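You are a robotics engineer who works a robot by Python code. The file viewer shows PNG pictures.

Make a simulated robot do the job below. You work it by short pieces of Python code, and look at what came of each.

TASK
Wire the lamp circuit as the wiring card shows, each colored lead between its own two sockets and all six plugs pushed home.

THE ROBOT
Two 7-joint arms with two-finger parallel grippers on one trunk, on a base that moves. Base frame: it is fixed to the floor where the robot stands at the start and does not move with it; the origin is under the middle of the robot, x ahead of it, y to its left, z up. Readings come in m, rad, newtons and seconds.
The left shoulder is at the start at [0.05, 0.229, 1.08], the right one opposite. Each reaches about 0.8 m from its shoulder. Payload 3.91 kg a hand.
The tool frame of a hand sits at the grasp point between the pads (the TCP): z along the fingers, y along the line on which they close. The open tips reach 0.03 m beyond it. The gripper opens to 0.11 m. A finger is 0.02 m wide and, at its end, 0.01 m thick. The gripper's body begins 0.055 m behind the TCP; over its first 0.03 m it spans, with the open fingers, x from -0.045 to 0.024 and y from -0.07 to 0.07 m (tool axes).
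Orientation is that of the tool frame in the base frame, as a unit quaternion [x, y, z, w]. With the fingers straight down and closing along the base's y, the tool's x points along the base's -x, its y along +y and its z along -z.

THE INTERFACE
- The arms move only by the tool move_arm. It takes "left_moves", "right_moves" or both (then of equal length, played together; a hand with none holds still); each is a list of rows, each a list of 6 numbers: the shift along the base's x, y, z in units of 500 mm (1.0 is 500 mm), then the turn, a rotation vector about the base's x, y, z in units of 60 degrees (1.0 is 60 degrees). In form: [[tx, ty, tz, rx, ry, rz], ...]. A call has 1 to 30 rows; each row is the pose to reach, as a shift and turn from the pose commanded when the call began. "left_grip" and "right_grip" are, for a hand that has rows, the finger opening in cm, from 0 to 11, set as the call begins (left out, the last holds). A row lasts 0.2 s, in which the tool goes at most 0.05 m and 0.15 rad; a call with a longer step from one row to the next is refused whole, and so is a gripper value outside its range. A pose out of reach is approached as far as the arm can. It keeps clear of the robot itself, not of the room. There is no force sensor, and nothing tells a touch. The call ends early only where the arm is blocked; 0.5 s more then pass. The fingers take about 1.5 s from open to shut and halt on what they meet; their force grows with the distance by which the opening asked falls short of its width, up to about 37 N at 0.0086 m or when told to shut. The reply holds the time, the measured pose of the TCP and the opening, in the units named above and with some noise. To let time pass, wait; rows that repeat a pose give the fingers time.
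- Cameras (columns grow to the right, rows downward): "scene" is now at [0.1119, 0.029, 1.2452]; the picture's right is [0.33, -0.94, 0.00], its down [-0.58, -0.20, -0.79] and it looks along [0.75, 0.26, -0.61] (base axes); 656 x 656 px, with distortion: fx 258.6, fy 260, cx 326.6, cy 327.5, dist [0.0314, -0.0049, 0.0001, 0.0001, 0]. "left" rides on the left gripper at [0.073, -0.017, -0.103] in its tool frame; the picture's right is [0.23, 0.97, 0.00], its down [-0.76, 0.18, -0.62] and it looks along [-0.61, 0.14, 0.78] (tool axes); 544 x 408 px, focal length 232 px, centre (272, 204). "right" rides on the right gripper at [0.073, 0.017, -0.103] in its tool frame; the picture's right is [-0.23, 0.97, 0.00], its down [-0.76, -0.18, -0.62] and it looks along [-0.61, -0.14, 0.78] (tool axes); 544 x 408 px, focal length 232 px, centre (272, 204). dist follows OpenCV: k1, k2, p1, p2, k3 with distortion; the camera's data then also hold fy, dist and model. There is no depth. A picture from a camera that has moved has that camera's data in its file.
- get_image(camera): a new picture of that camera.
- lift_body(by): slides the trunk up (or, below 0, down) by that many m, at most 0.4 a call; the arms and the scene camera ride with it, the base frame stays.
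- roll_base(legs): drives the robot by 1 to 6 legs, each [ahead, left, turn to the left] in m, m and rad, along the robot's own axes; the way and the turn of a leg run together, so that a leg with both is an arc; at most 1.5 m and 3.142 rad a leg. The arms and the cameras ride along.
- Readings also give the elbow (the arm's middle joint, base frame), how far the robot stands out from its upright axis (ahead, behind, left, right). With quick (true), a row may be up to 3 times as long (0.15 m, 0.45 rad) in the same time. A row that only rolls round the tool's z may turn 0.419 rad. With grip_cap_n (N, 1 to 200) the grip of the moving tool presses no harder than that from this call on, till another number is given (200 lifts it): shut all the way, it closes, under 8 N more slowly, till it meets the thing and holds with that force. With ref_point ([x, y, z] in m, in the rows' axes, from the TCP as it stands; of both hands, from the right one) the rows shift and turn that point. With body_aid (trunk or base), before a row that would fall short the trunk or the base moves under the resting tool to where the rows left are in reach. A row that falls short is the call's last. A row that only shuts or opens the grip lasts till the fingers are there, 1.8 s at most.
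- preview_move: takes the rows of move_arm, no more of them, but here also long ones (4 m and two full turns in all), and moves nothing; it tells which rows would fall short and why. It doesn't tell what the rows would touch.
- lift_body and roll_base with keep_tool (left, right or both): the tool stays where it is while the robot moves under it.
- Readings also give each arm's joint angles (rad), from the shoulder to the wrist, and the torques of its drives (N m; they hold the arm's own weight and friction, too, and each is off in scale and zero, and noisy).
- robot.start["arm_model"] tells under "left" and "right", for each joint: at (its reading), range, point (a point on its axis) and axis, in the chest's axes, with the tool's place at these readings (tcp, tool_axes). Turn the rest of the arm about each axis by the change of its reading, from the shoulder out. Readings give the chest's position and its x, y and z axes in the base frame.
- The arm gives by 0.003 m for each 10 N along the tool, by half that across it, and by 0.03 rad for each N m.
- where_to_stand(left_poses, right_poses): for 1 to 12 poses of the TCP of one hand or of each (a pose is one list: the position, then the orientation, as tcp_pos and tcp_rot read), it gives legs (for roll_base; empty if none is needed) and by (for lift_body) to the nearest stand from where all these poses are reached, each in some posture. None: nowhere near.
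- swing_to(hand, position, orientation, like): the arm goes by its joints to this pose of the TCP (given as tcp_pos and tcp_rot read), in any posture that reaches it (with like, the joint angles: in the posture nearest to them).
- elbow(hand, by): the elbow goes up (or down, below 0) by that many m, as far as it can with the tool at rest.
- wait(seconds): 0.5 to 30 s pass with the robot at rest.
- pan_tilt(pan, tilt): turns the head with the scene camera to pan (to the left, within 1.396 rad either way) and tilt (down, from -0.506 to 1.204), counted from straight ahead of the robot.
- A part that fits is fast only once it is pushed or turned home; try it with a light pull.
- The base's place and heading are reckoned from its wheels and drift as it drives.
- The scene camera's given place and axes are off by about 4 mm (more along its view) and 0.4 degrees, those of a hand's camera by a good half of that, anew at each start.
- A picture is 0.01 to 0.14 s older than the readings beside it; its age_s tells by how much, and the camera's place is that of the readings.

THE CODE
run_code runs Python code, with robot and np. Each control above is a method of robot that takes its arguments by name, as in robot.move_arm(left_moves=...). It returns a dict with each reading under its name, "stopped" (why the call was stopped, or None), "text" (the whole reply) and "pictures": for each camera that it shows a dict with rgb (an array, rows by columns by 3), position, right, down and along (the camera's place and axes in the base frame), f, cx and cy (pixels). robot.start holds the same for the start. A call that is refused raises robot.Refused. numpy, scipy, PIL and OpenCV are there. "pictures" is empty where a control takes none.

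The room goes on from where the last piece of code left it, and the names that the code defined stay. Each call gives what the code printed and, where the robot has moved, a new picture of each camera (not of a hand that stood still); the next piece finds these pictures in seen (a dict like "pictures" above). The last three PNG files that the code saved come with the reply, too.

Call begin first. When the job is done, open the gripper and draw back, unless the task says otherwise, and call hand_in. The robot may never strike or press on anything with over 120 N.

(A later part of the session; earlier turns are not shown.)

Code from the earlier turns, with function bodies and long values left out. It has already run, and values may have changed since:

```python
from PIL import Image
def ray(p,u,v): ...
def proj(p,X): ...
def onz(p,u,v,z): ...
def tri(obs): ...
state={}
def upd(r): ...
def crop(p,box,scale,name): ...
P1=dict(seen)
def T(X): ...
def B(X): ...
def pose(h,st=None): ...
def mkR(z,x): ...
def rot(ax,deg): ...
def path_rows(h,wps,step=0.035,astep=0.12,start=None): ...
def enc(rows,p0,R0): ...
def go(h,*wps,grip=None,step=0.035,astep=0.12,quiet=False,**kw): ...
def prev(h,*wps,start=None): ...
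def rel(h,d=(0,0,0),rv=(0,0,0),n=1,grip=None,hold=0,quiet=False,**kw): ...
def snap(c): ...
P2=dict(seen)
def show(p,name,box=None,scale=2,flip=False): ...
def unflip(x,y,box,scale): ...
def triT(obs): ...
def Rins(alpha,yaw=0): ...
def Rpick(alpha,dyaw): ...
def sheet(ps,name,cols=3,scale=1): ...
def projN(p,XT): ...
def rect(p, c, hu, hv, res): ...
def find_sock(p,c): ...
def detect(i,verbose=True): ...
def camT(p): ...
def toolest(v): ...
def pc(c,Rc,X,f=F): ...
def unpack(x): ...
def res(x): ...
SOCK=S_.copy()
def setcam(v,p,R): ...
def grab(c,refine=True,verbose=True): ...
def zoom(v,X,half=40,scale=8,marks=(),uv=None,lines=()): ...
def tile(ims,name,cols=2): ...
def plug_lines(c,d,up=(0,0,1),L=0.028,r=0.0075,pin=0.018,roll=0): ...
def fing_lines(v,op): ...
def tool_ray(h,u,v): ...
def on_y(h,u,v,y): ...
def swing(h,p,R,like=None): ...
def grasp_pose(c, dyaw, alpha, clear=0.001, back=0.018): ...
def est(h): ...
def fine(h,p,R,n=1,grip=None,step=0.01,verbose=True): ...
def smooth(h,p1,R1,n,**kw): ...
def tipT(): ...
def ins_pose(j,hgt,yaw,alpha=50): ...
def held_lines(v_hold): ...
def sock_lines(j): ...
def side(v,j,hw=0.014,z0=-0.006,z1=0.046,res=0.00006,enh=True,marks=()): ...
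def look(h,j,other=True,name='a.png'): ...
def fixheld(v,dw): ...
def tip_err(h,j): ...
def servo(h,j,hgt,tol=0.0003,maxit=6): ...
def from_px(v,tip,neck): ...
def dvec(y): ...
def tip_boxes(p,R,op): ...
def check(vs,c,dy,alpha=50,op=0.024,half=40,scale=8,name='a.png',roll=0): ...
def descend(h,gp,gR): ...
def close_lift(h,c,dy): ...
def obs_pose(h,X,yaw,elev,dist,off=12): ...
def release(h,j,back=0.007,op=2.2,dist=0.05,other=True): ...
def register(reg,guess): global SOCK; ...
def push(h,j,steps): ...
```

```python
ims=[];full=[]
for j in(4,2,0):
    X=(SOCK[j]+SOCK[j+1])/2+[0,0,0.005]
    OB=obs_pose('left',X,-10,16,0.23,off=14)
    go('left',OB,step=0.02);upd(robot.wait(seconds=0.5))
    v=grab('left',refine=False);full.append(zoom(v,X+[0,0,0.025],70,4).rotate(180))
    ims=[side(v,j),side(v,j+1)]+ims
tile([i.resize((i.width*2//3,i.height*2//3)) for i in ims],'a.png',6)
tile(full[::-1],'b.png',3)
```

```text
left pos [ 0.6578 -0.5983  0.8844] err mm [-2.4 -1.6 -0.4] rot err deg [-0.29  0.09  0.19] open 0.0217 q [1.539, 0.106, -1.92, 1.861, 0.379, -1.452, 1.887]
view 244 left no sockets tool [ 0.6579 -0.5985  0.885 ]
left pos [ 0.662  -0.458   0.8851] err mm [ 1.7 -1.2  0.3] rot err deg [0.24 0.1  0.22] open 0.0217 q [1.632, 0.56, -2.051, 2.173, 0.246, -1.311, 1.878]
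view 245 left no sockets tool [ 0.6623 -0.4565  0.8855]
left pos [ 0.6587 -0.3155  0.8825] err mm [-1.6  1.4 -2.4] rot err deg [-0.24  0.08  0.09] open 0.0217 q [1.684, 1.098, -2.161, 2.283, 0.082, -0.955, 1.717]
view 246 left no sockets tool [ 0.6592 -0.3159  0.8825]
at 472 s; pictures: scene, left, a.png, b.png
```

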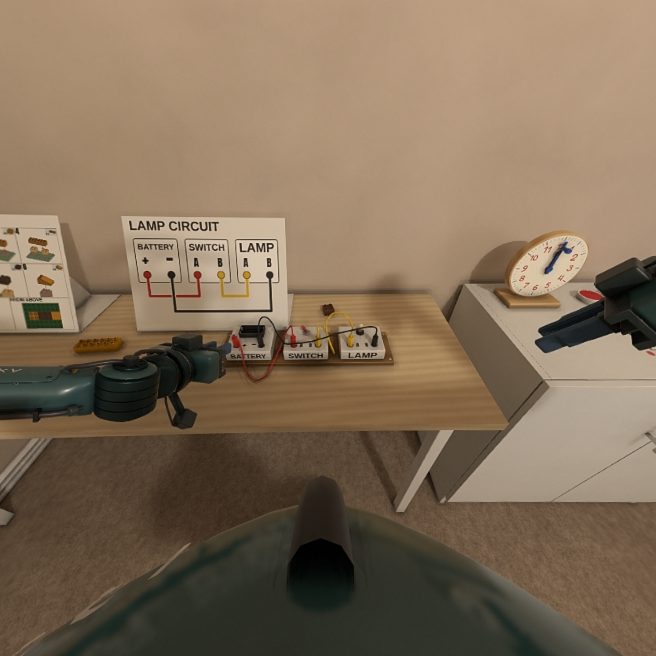

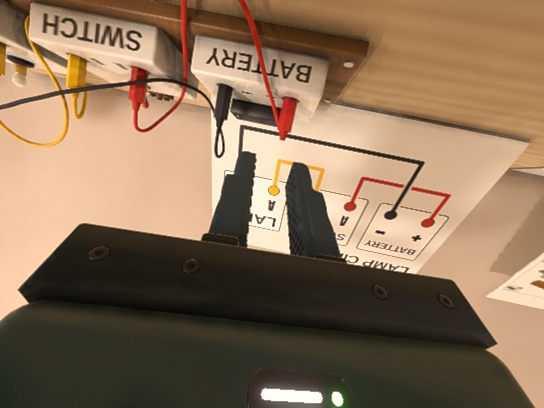

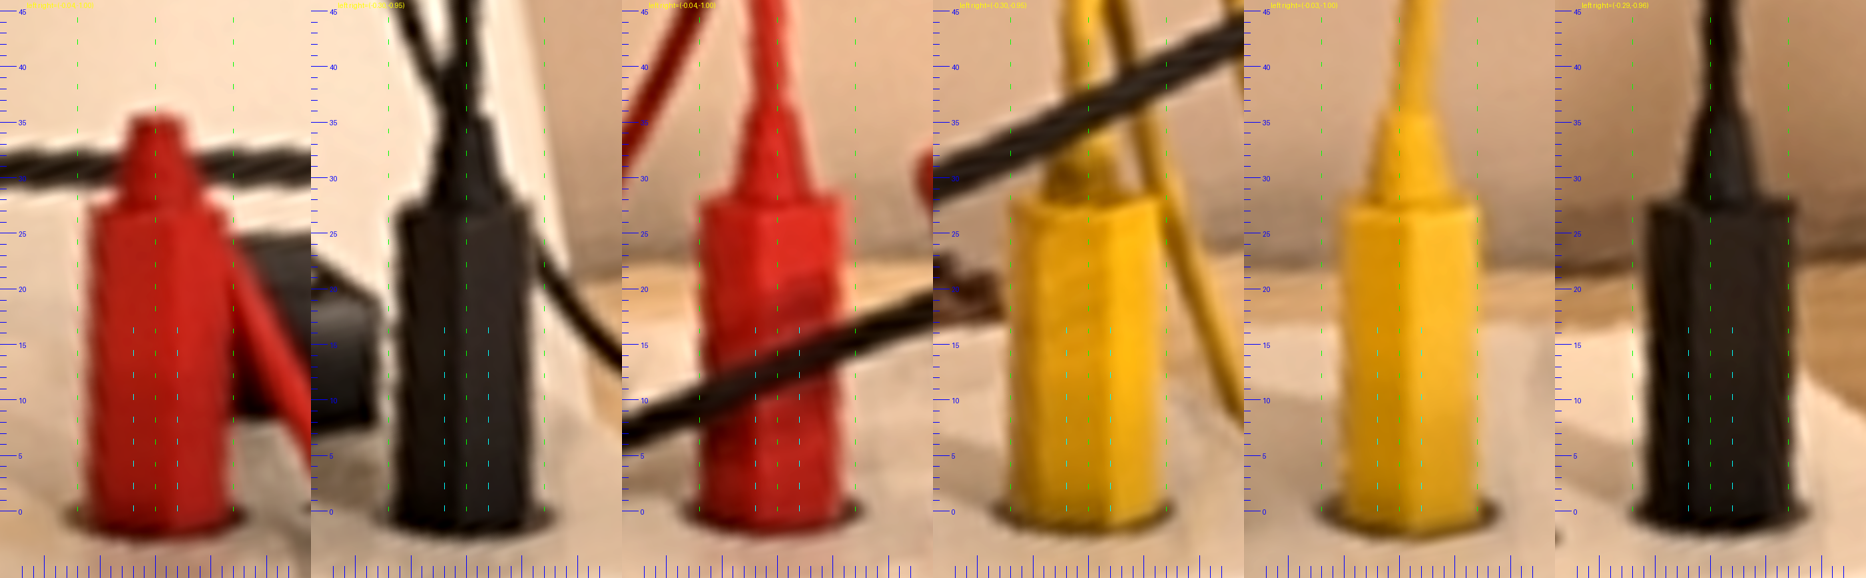

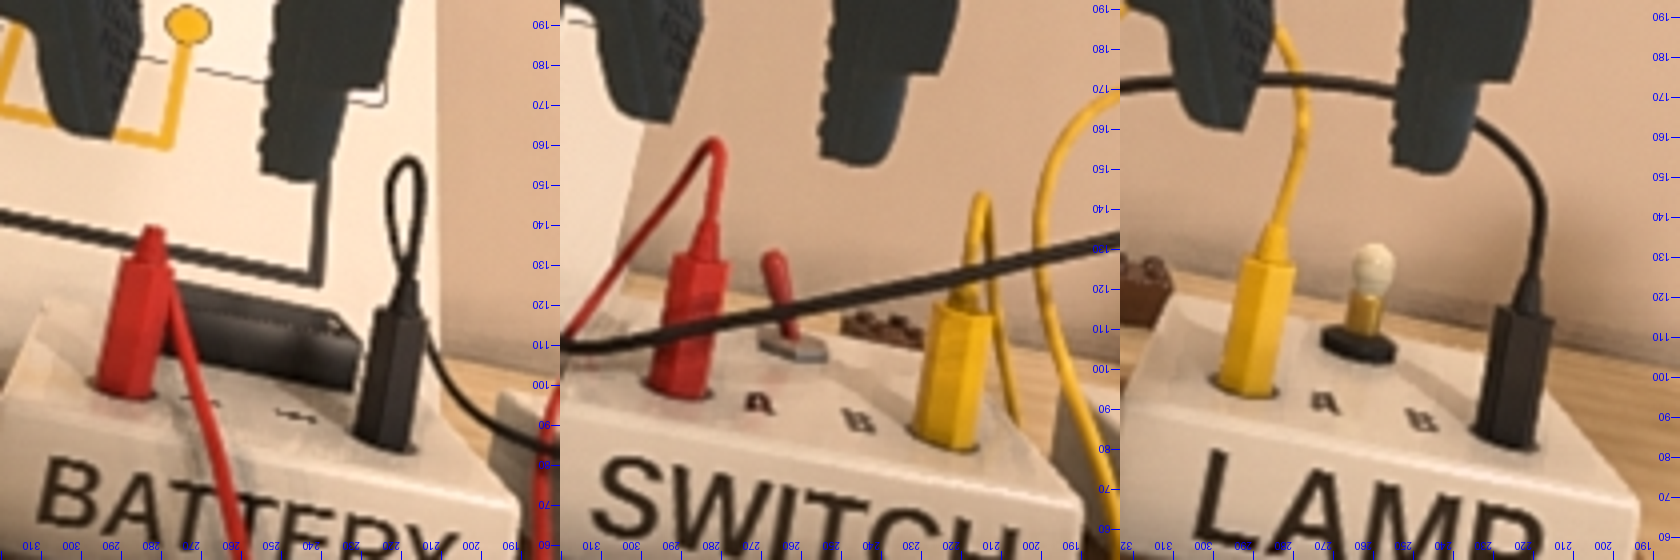

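```python
go('left',([0.60,-0.30,0.95],Rins(55,-10)),([0.50,-0.20,1.10],Rins(15,-10)),grip=11,step=0.025)
go('right',([0.48,-0.86,1.10],Rins(15,20)),grip=11,step=0.025)
upd(robot.wait(seconds=3))
upd(robot.pan_tilt(pan=0.75,tilt=0.7));sL=grab('scene')
upd(robot.pan_tilt(pan=0.0,tilt=0.7));sF=grab('scene')
def top(v,vc,hv):
    return Image.fromarray(rect(v,[0.80,vc,0.772],0.26,hv,0.0012)[0])
tile([top(P1['scene'],0.33,0.5),top(sL,0.33,0.5),top(P2['scene'],-0.42,0.5),top(sF,-0.42,0.5)],'a.png',2)
tile([zoom(sF,None,100,6,uv=(290,310))],'b.png',1)
print(state['left_opening'],state['right_opening'],pose('left')[0],pose('right')[0])
```

```text
clock: 473.0
left_tcp_pos: [0.675, -0.054, 0.9453]
left_tcp_rot: [-0.087, 0.881, 0.047, 0.462]
left_opening: 0.1097
left_joint angles: [1.916, 1.304, -2.122, 2.508, 0.466, -1.014, 1.422]
left_joint torques: [8.86, -1.6, 5.89, 0.76, -0.6, 0.05, 0.09]
left_elbow: [0.3109, 0.1163, 1.1137]
left hand out of reach, approached as far as the arm can: row 4 (row 4: joint 4 at its end (1 is at the shoulder); short by 0.01 m and 0.0 rad)
right_tcp_pos: [0.8321, -0.5907, 1.0198]
right_tcp_rot: [-0.568, 0.781, 0.151, 0.21]
right_opening: 0.0224
right_joint angles: [1.599, 1.571, -1.276, 2.121, 1.902, -1.346, -0.314]
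right_joint torques: [5.83, 0.83, 6.28, -2.07, 0.24, 0.54, 0.08]
right_elbow: [0.6175, -0.902, 1.0967]
left joints allow a turn about the tool's z of: [4.538, -1.571]
trunk travel left (down, up): [-0.312, 0.191]
robot x, y, heading: [0.359, -0.4193, 0.362]
stands out: [0.467, 0.295, 0.587, 0.6]
chest position: [0.3602, -0.4232, 1.0926]
chest axes: [[0.9345, 0.3561, -0.0002], [-0.3561, 0.9345, 0.0], [0.0002, 0.0, 1.0]]
head pan, tilt: [0.0, 0.7]
left pos [ 0.6065 -0.3011  0.9453] err mm [ 106.5 -101.1 -154.7] rot err deg [ -7.04 -39.74  -0.51] open 0.1097 q [1.916, 1.304, -2.122, 2.508, 0.466, -1.014, 1.422]
right pos [ 0.4792 -0.8613  1.0985] err mm [-0.8 -1.3 -1.5] rot err deg [-0.25  0.36 -0.41] open 0.1099 q [1.808, 1.449, -1.051, 2.211, 1.96, -1.915, 0.504]
view 247 scene
view 248 scene
0.1096 0.1099 [ 0.6066 -0.3012  0.9454] [ 0.4796 -0.8611  1.0983]
at 480 s; pictures: scene, right, left, a.png, b.png
```

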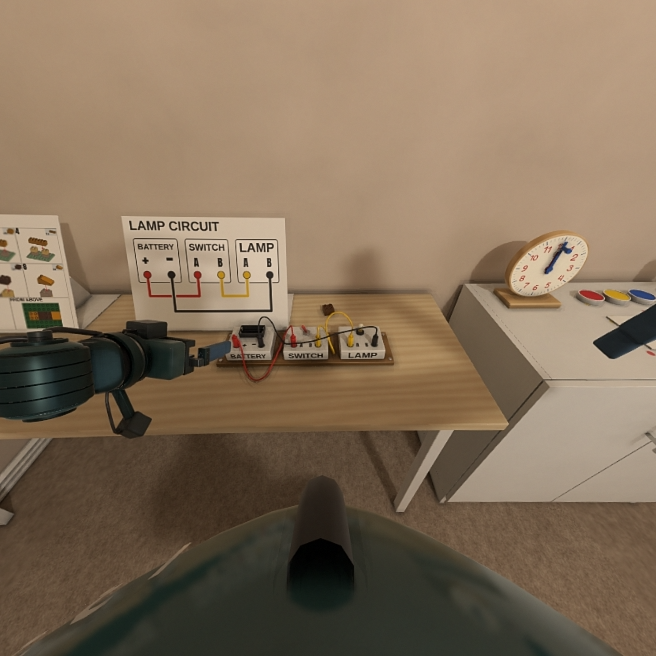

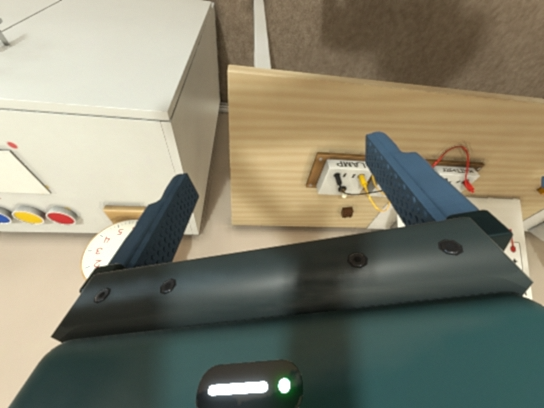

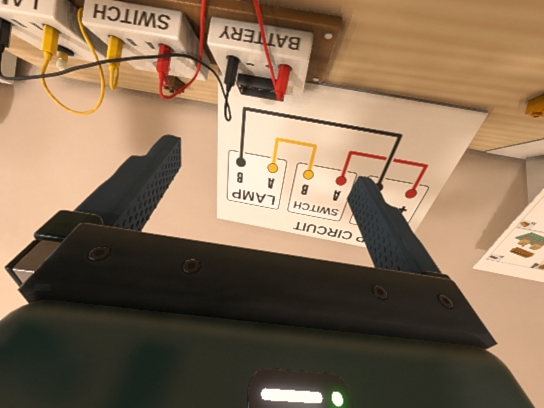

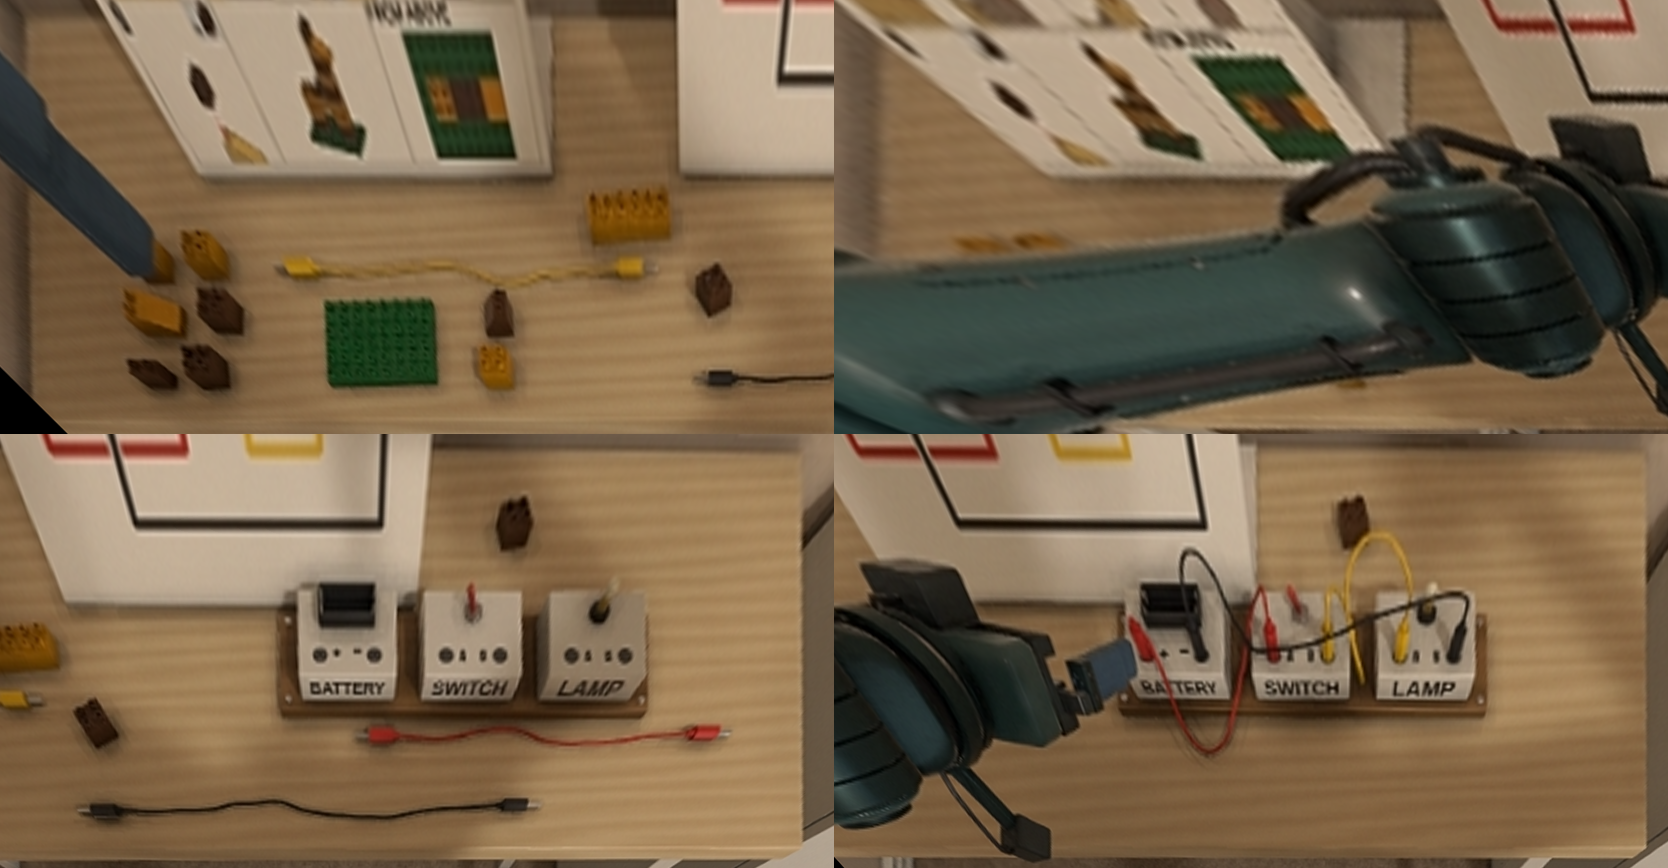

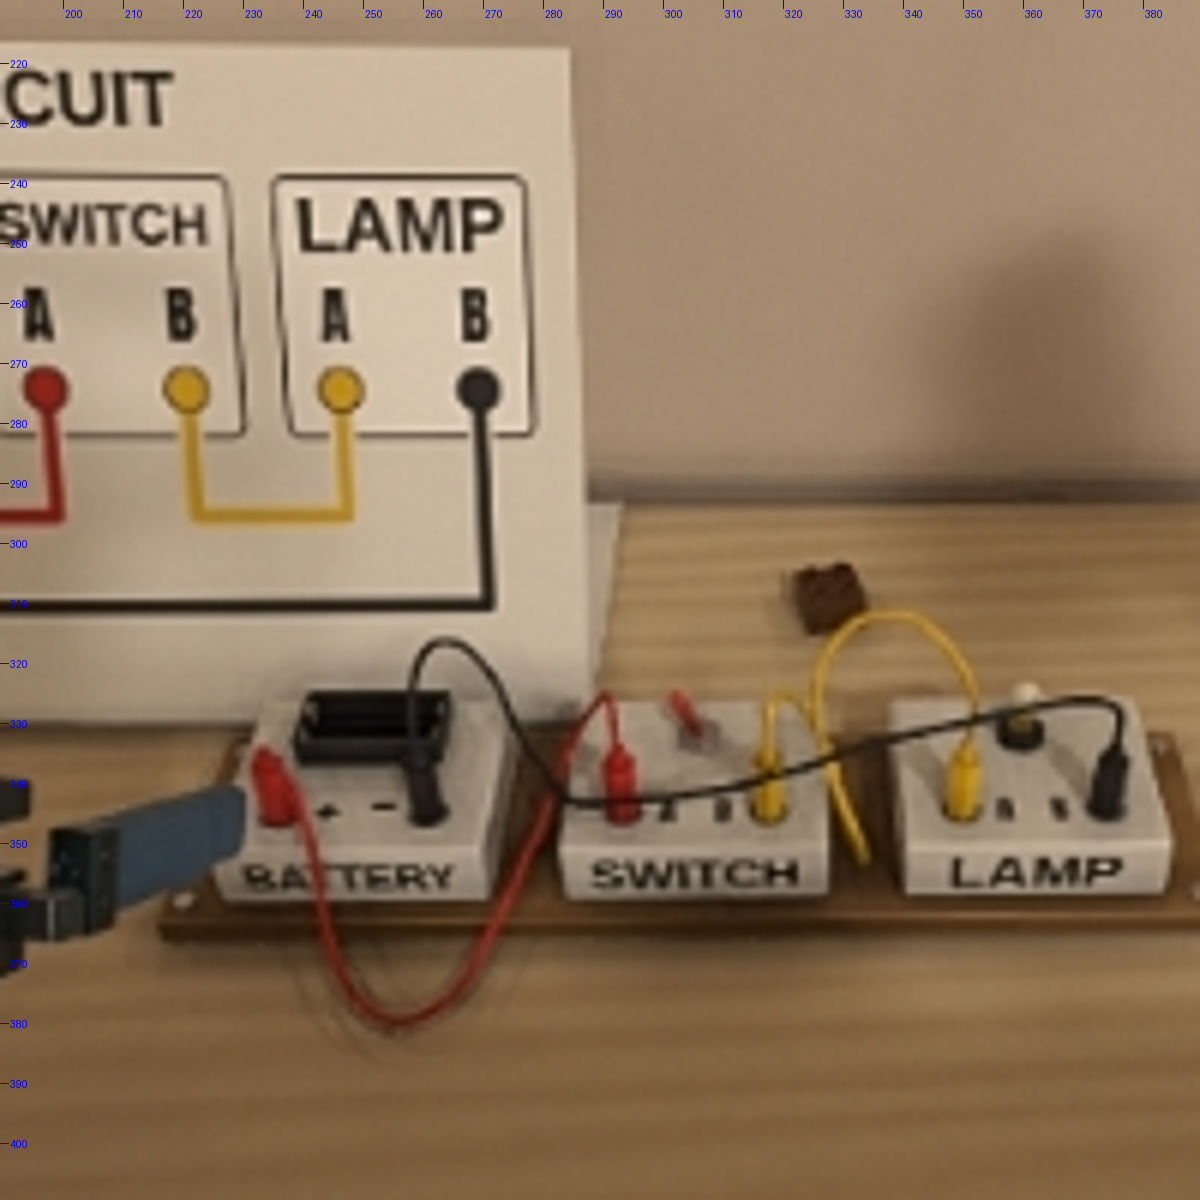

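```python
W=[([0.62,-0.28,1.03],Rins(30,-10)),([0.58,-0.20,1.15],Rins(15,-20))]
r=prev('left',*W)
if 'every row' in r['text']: go('left',*W,step=0.025)
upd(robot.wait(seconds=2))
upd(robot.pan_tilt(pan=0.75,tilt=0.7));sL=grab('scene')
upd(robot.pan_tilt(pan=0.0,tilt=0.7));sF=grab('scene')
tile([top(P1['scene'],0.33,0.5),top(sL,0.33,0.5),top(P2['scene'],-0.42,0.5),top(sF,-0.42,0.5)],'a.png',2)
print(state['left_opening'],state['right_opening'],pose('left')[0],pose('right')[0])
```

```text
every row is in reach
left pos [ 0.58   -0.1973  1.1502] err mm [0.  2.7 0.2] rot err deg [-0.31 -0.07  0.22] open 0.1096 q [2.496, 1.185, -1.876, 1.822, 1.967, -1.77, 0.335]
view 249 scene
view 250 scene
0.1096 0.1099 [ 0.58   -0.1973  1.1502] [ 0.4796 -0.8611  1.0983]
at 488 s; pictures: scene, left, a.png
```

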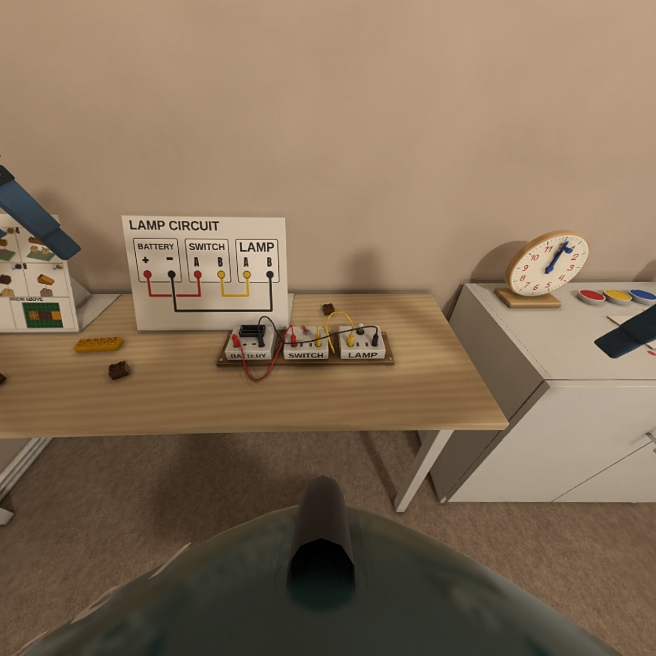

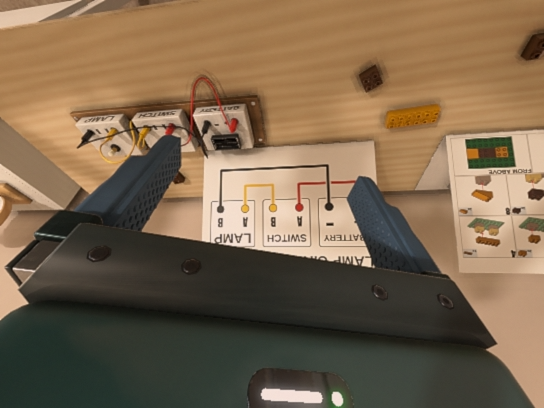

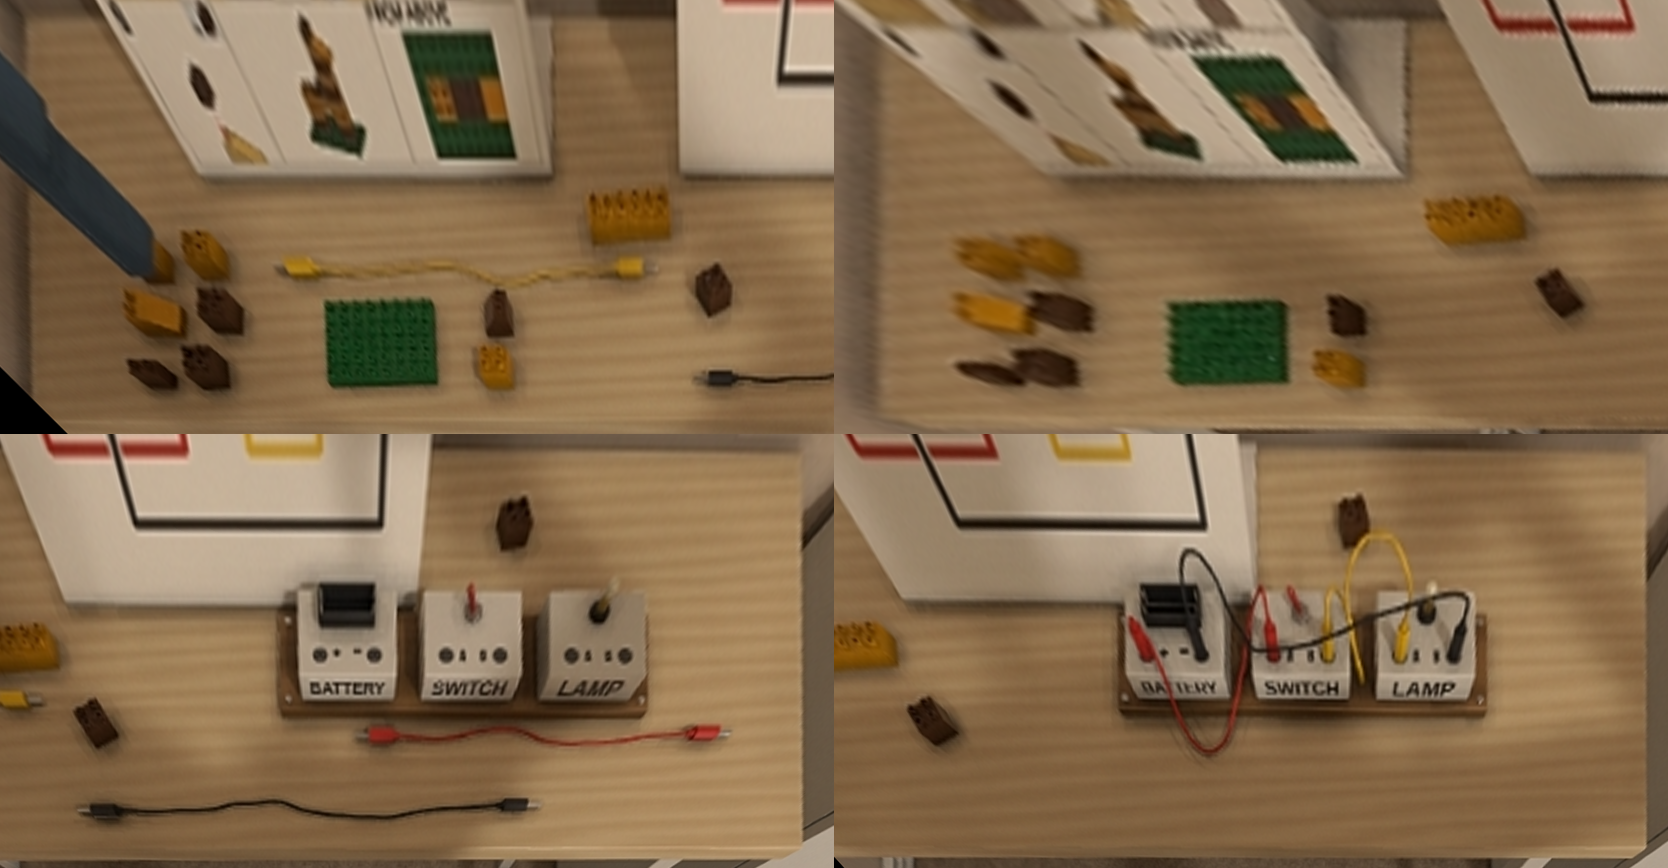

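Request:
hand_in()

```text
Handed in.
```

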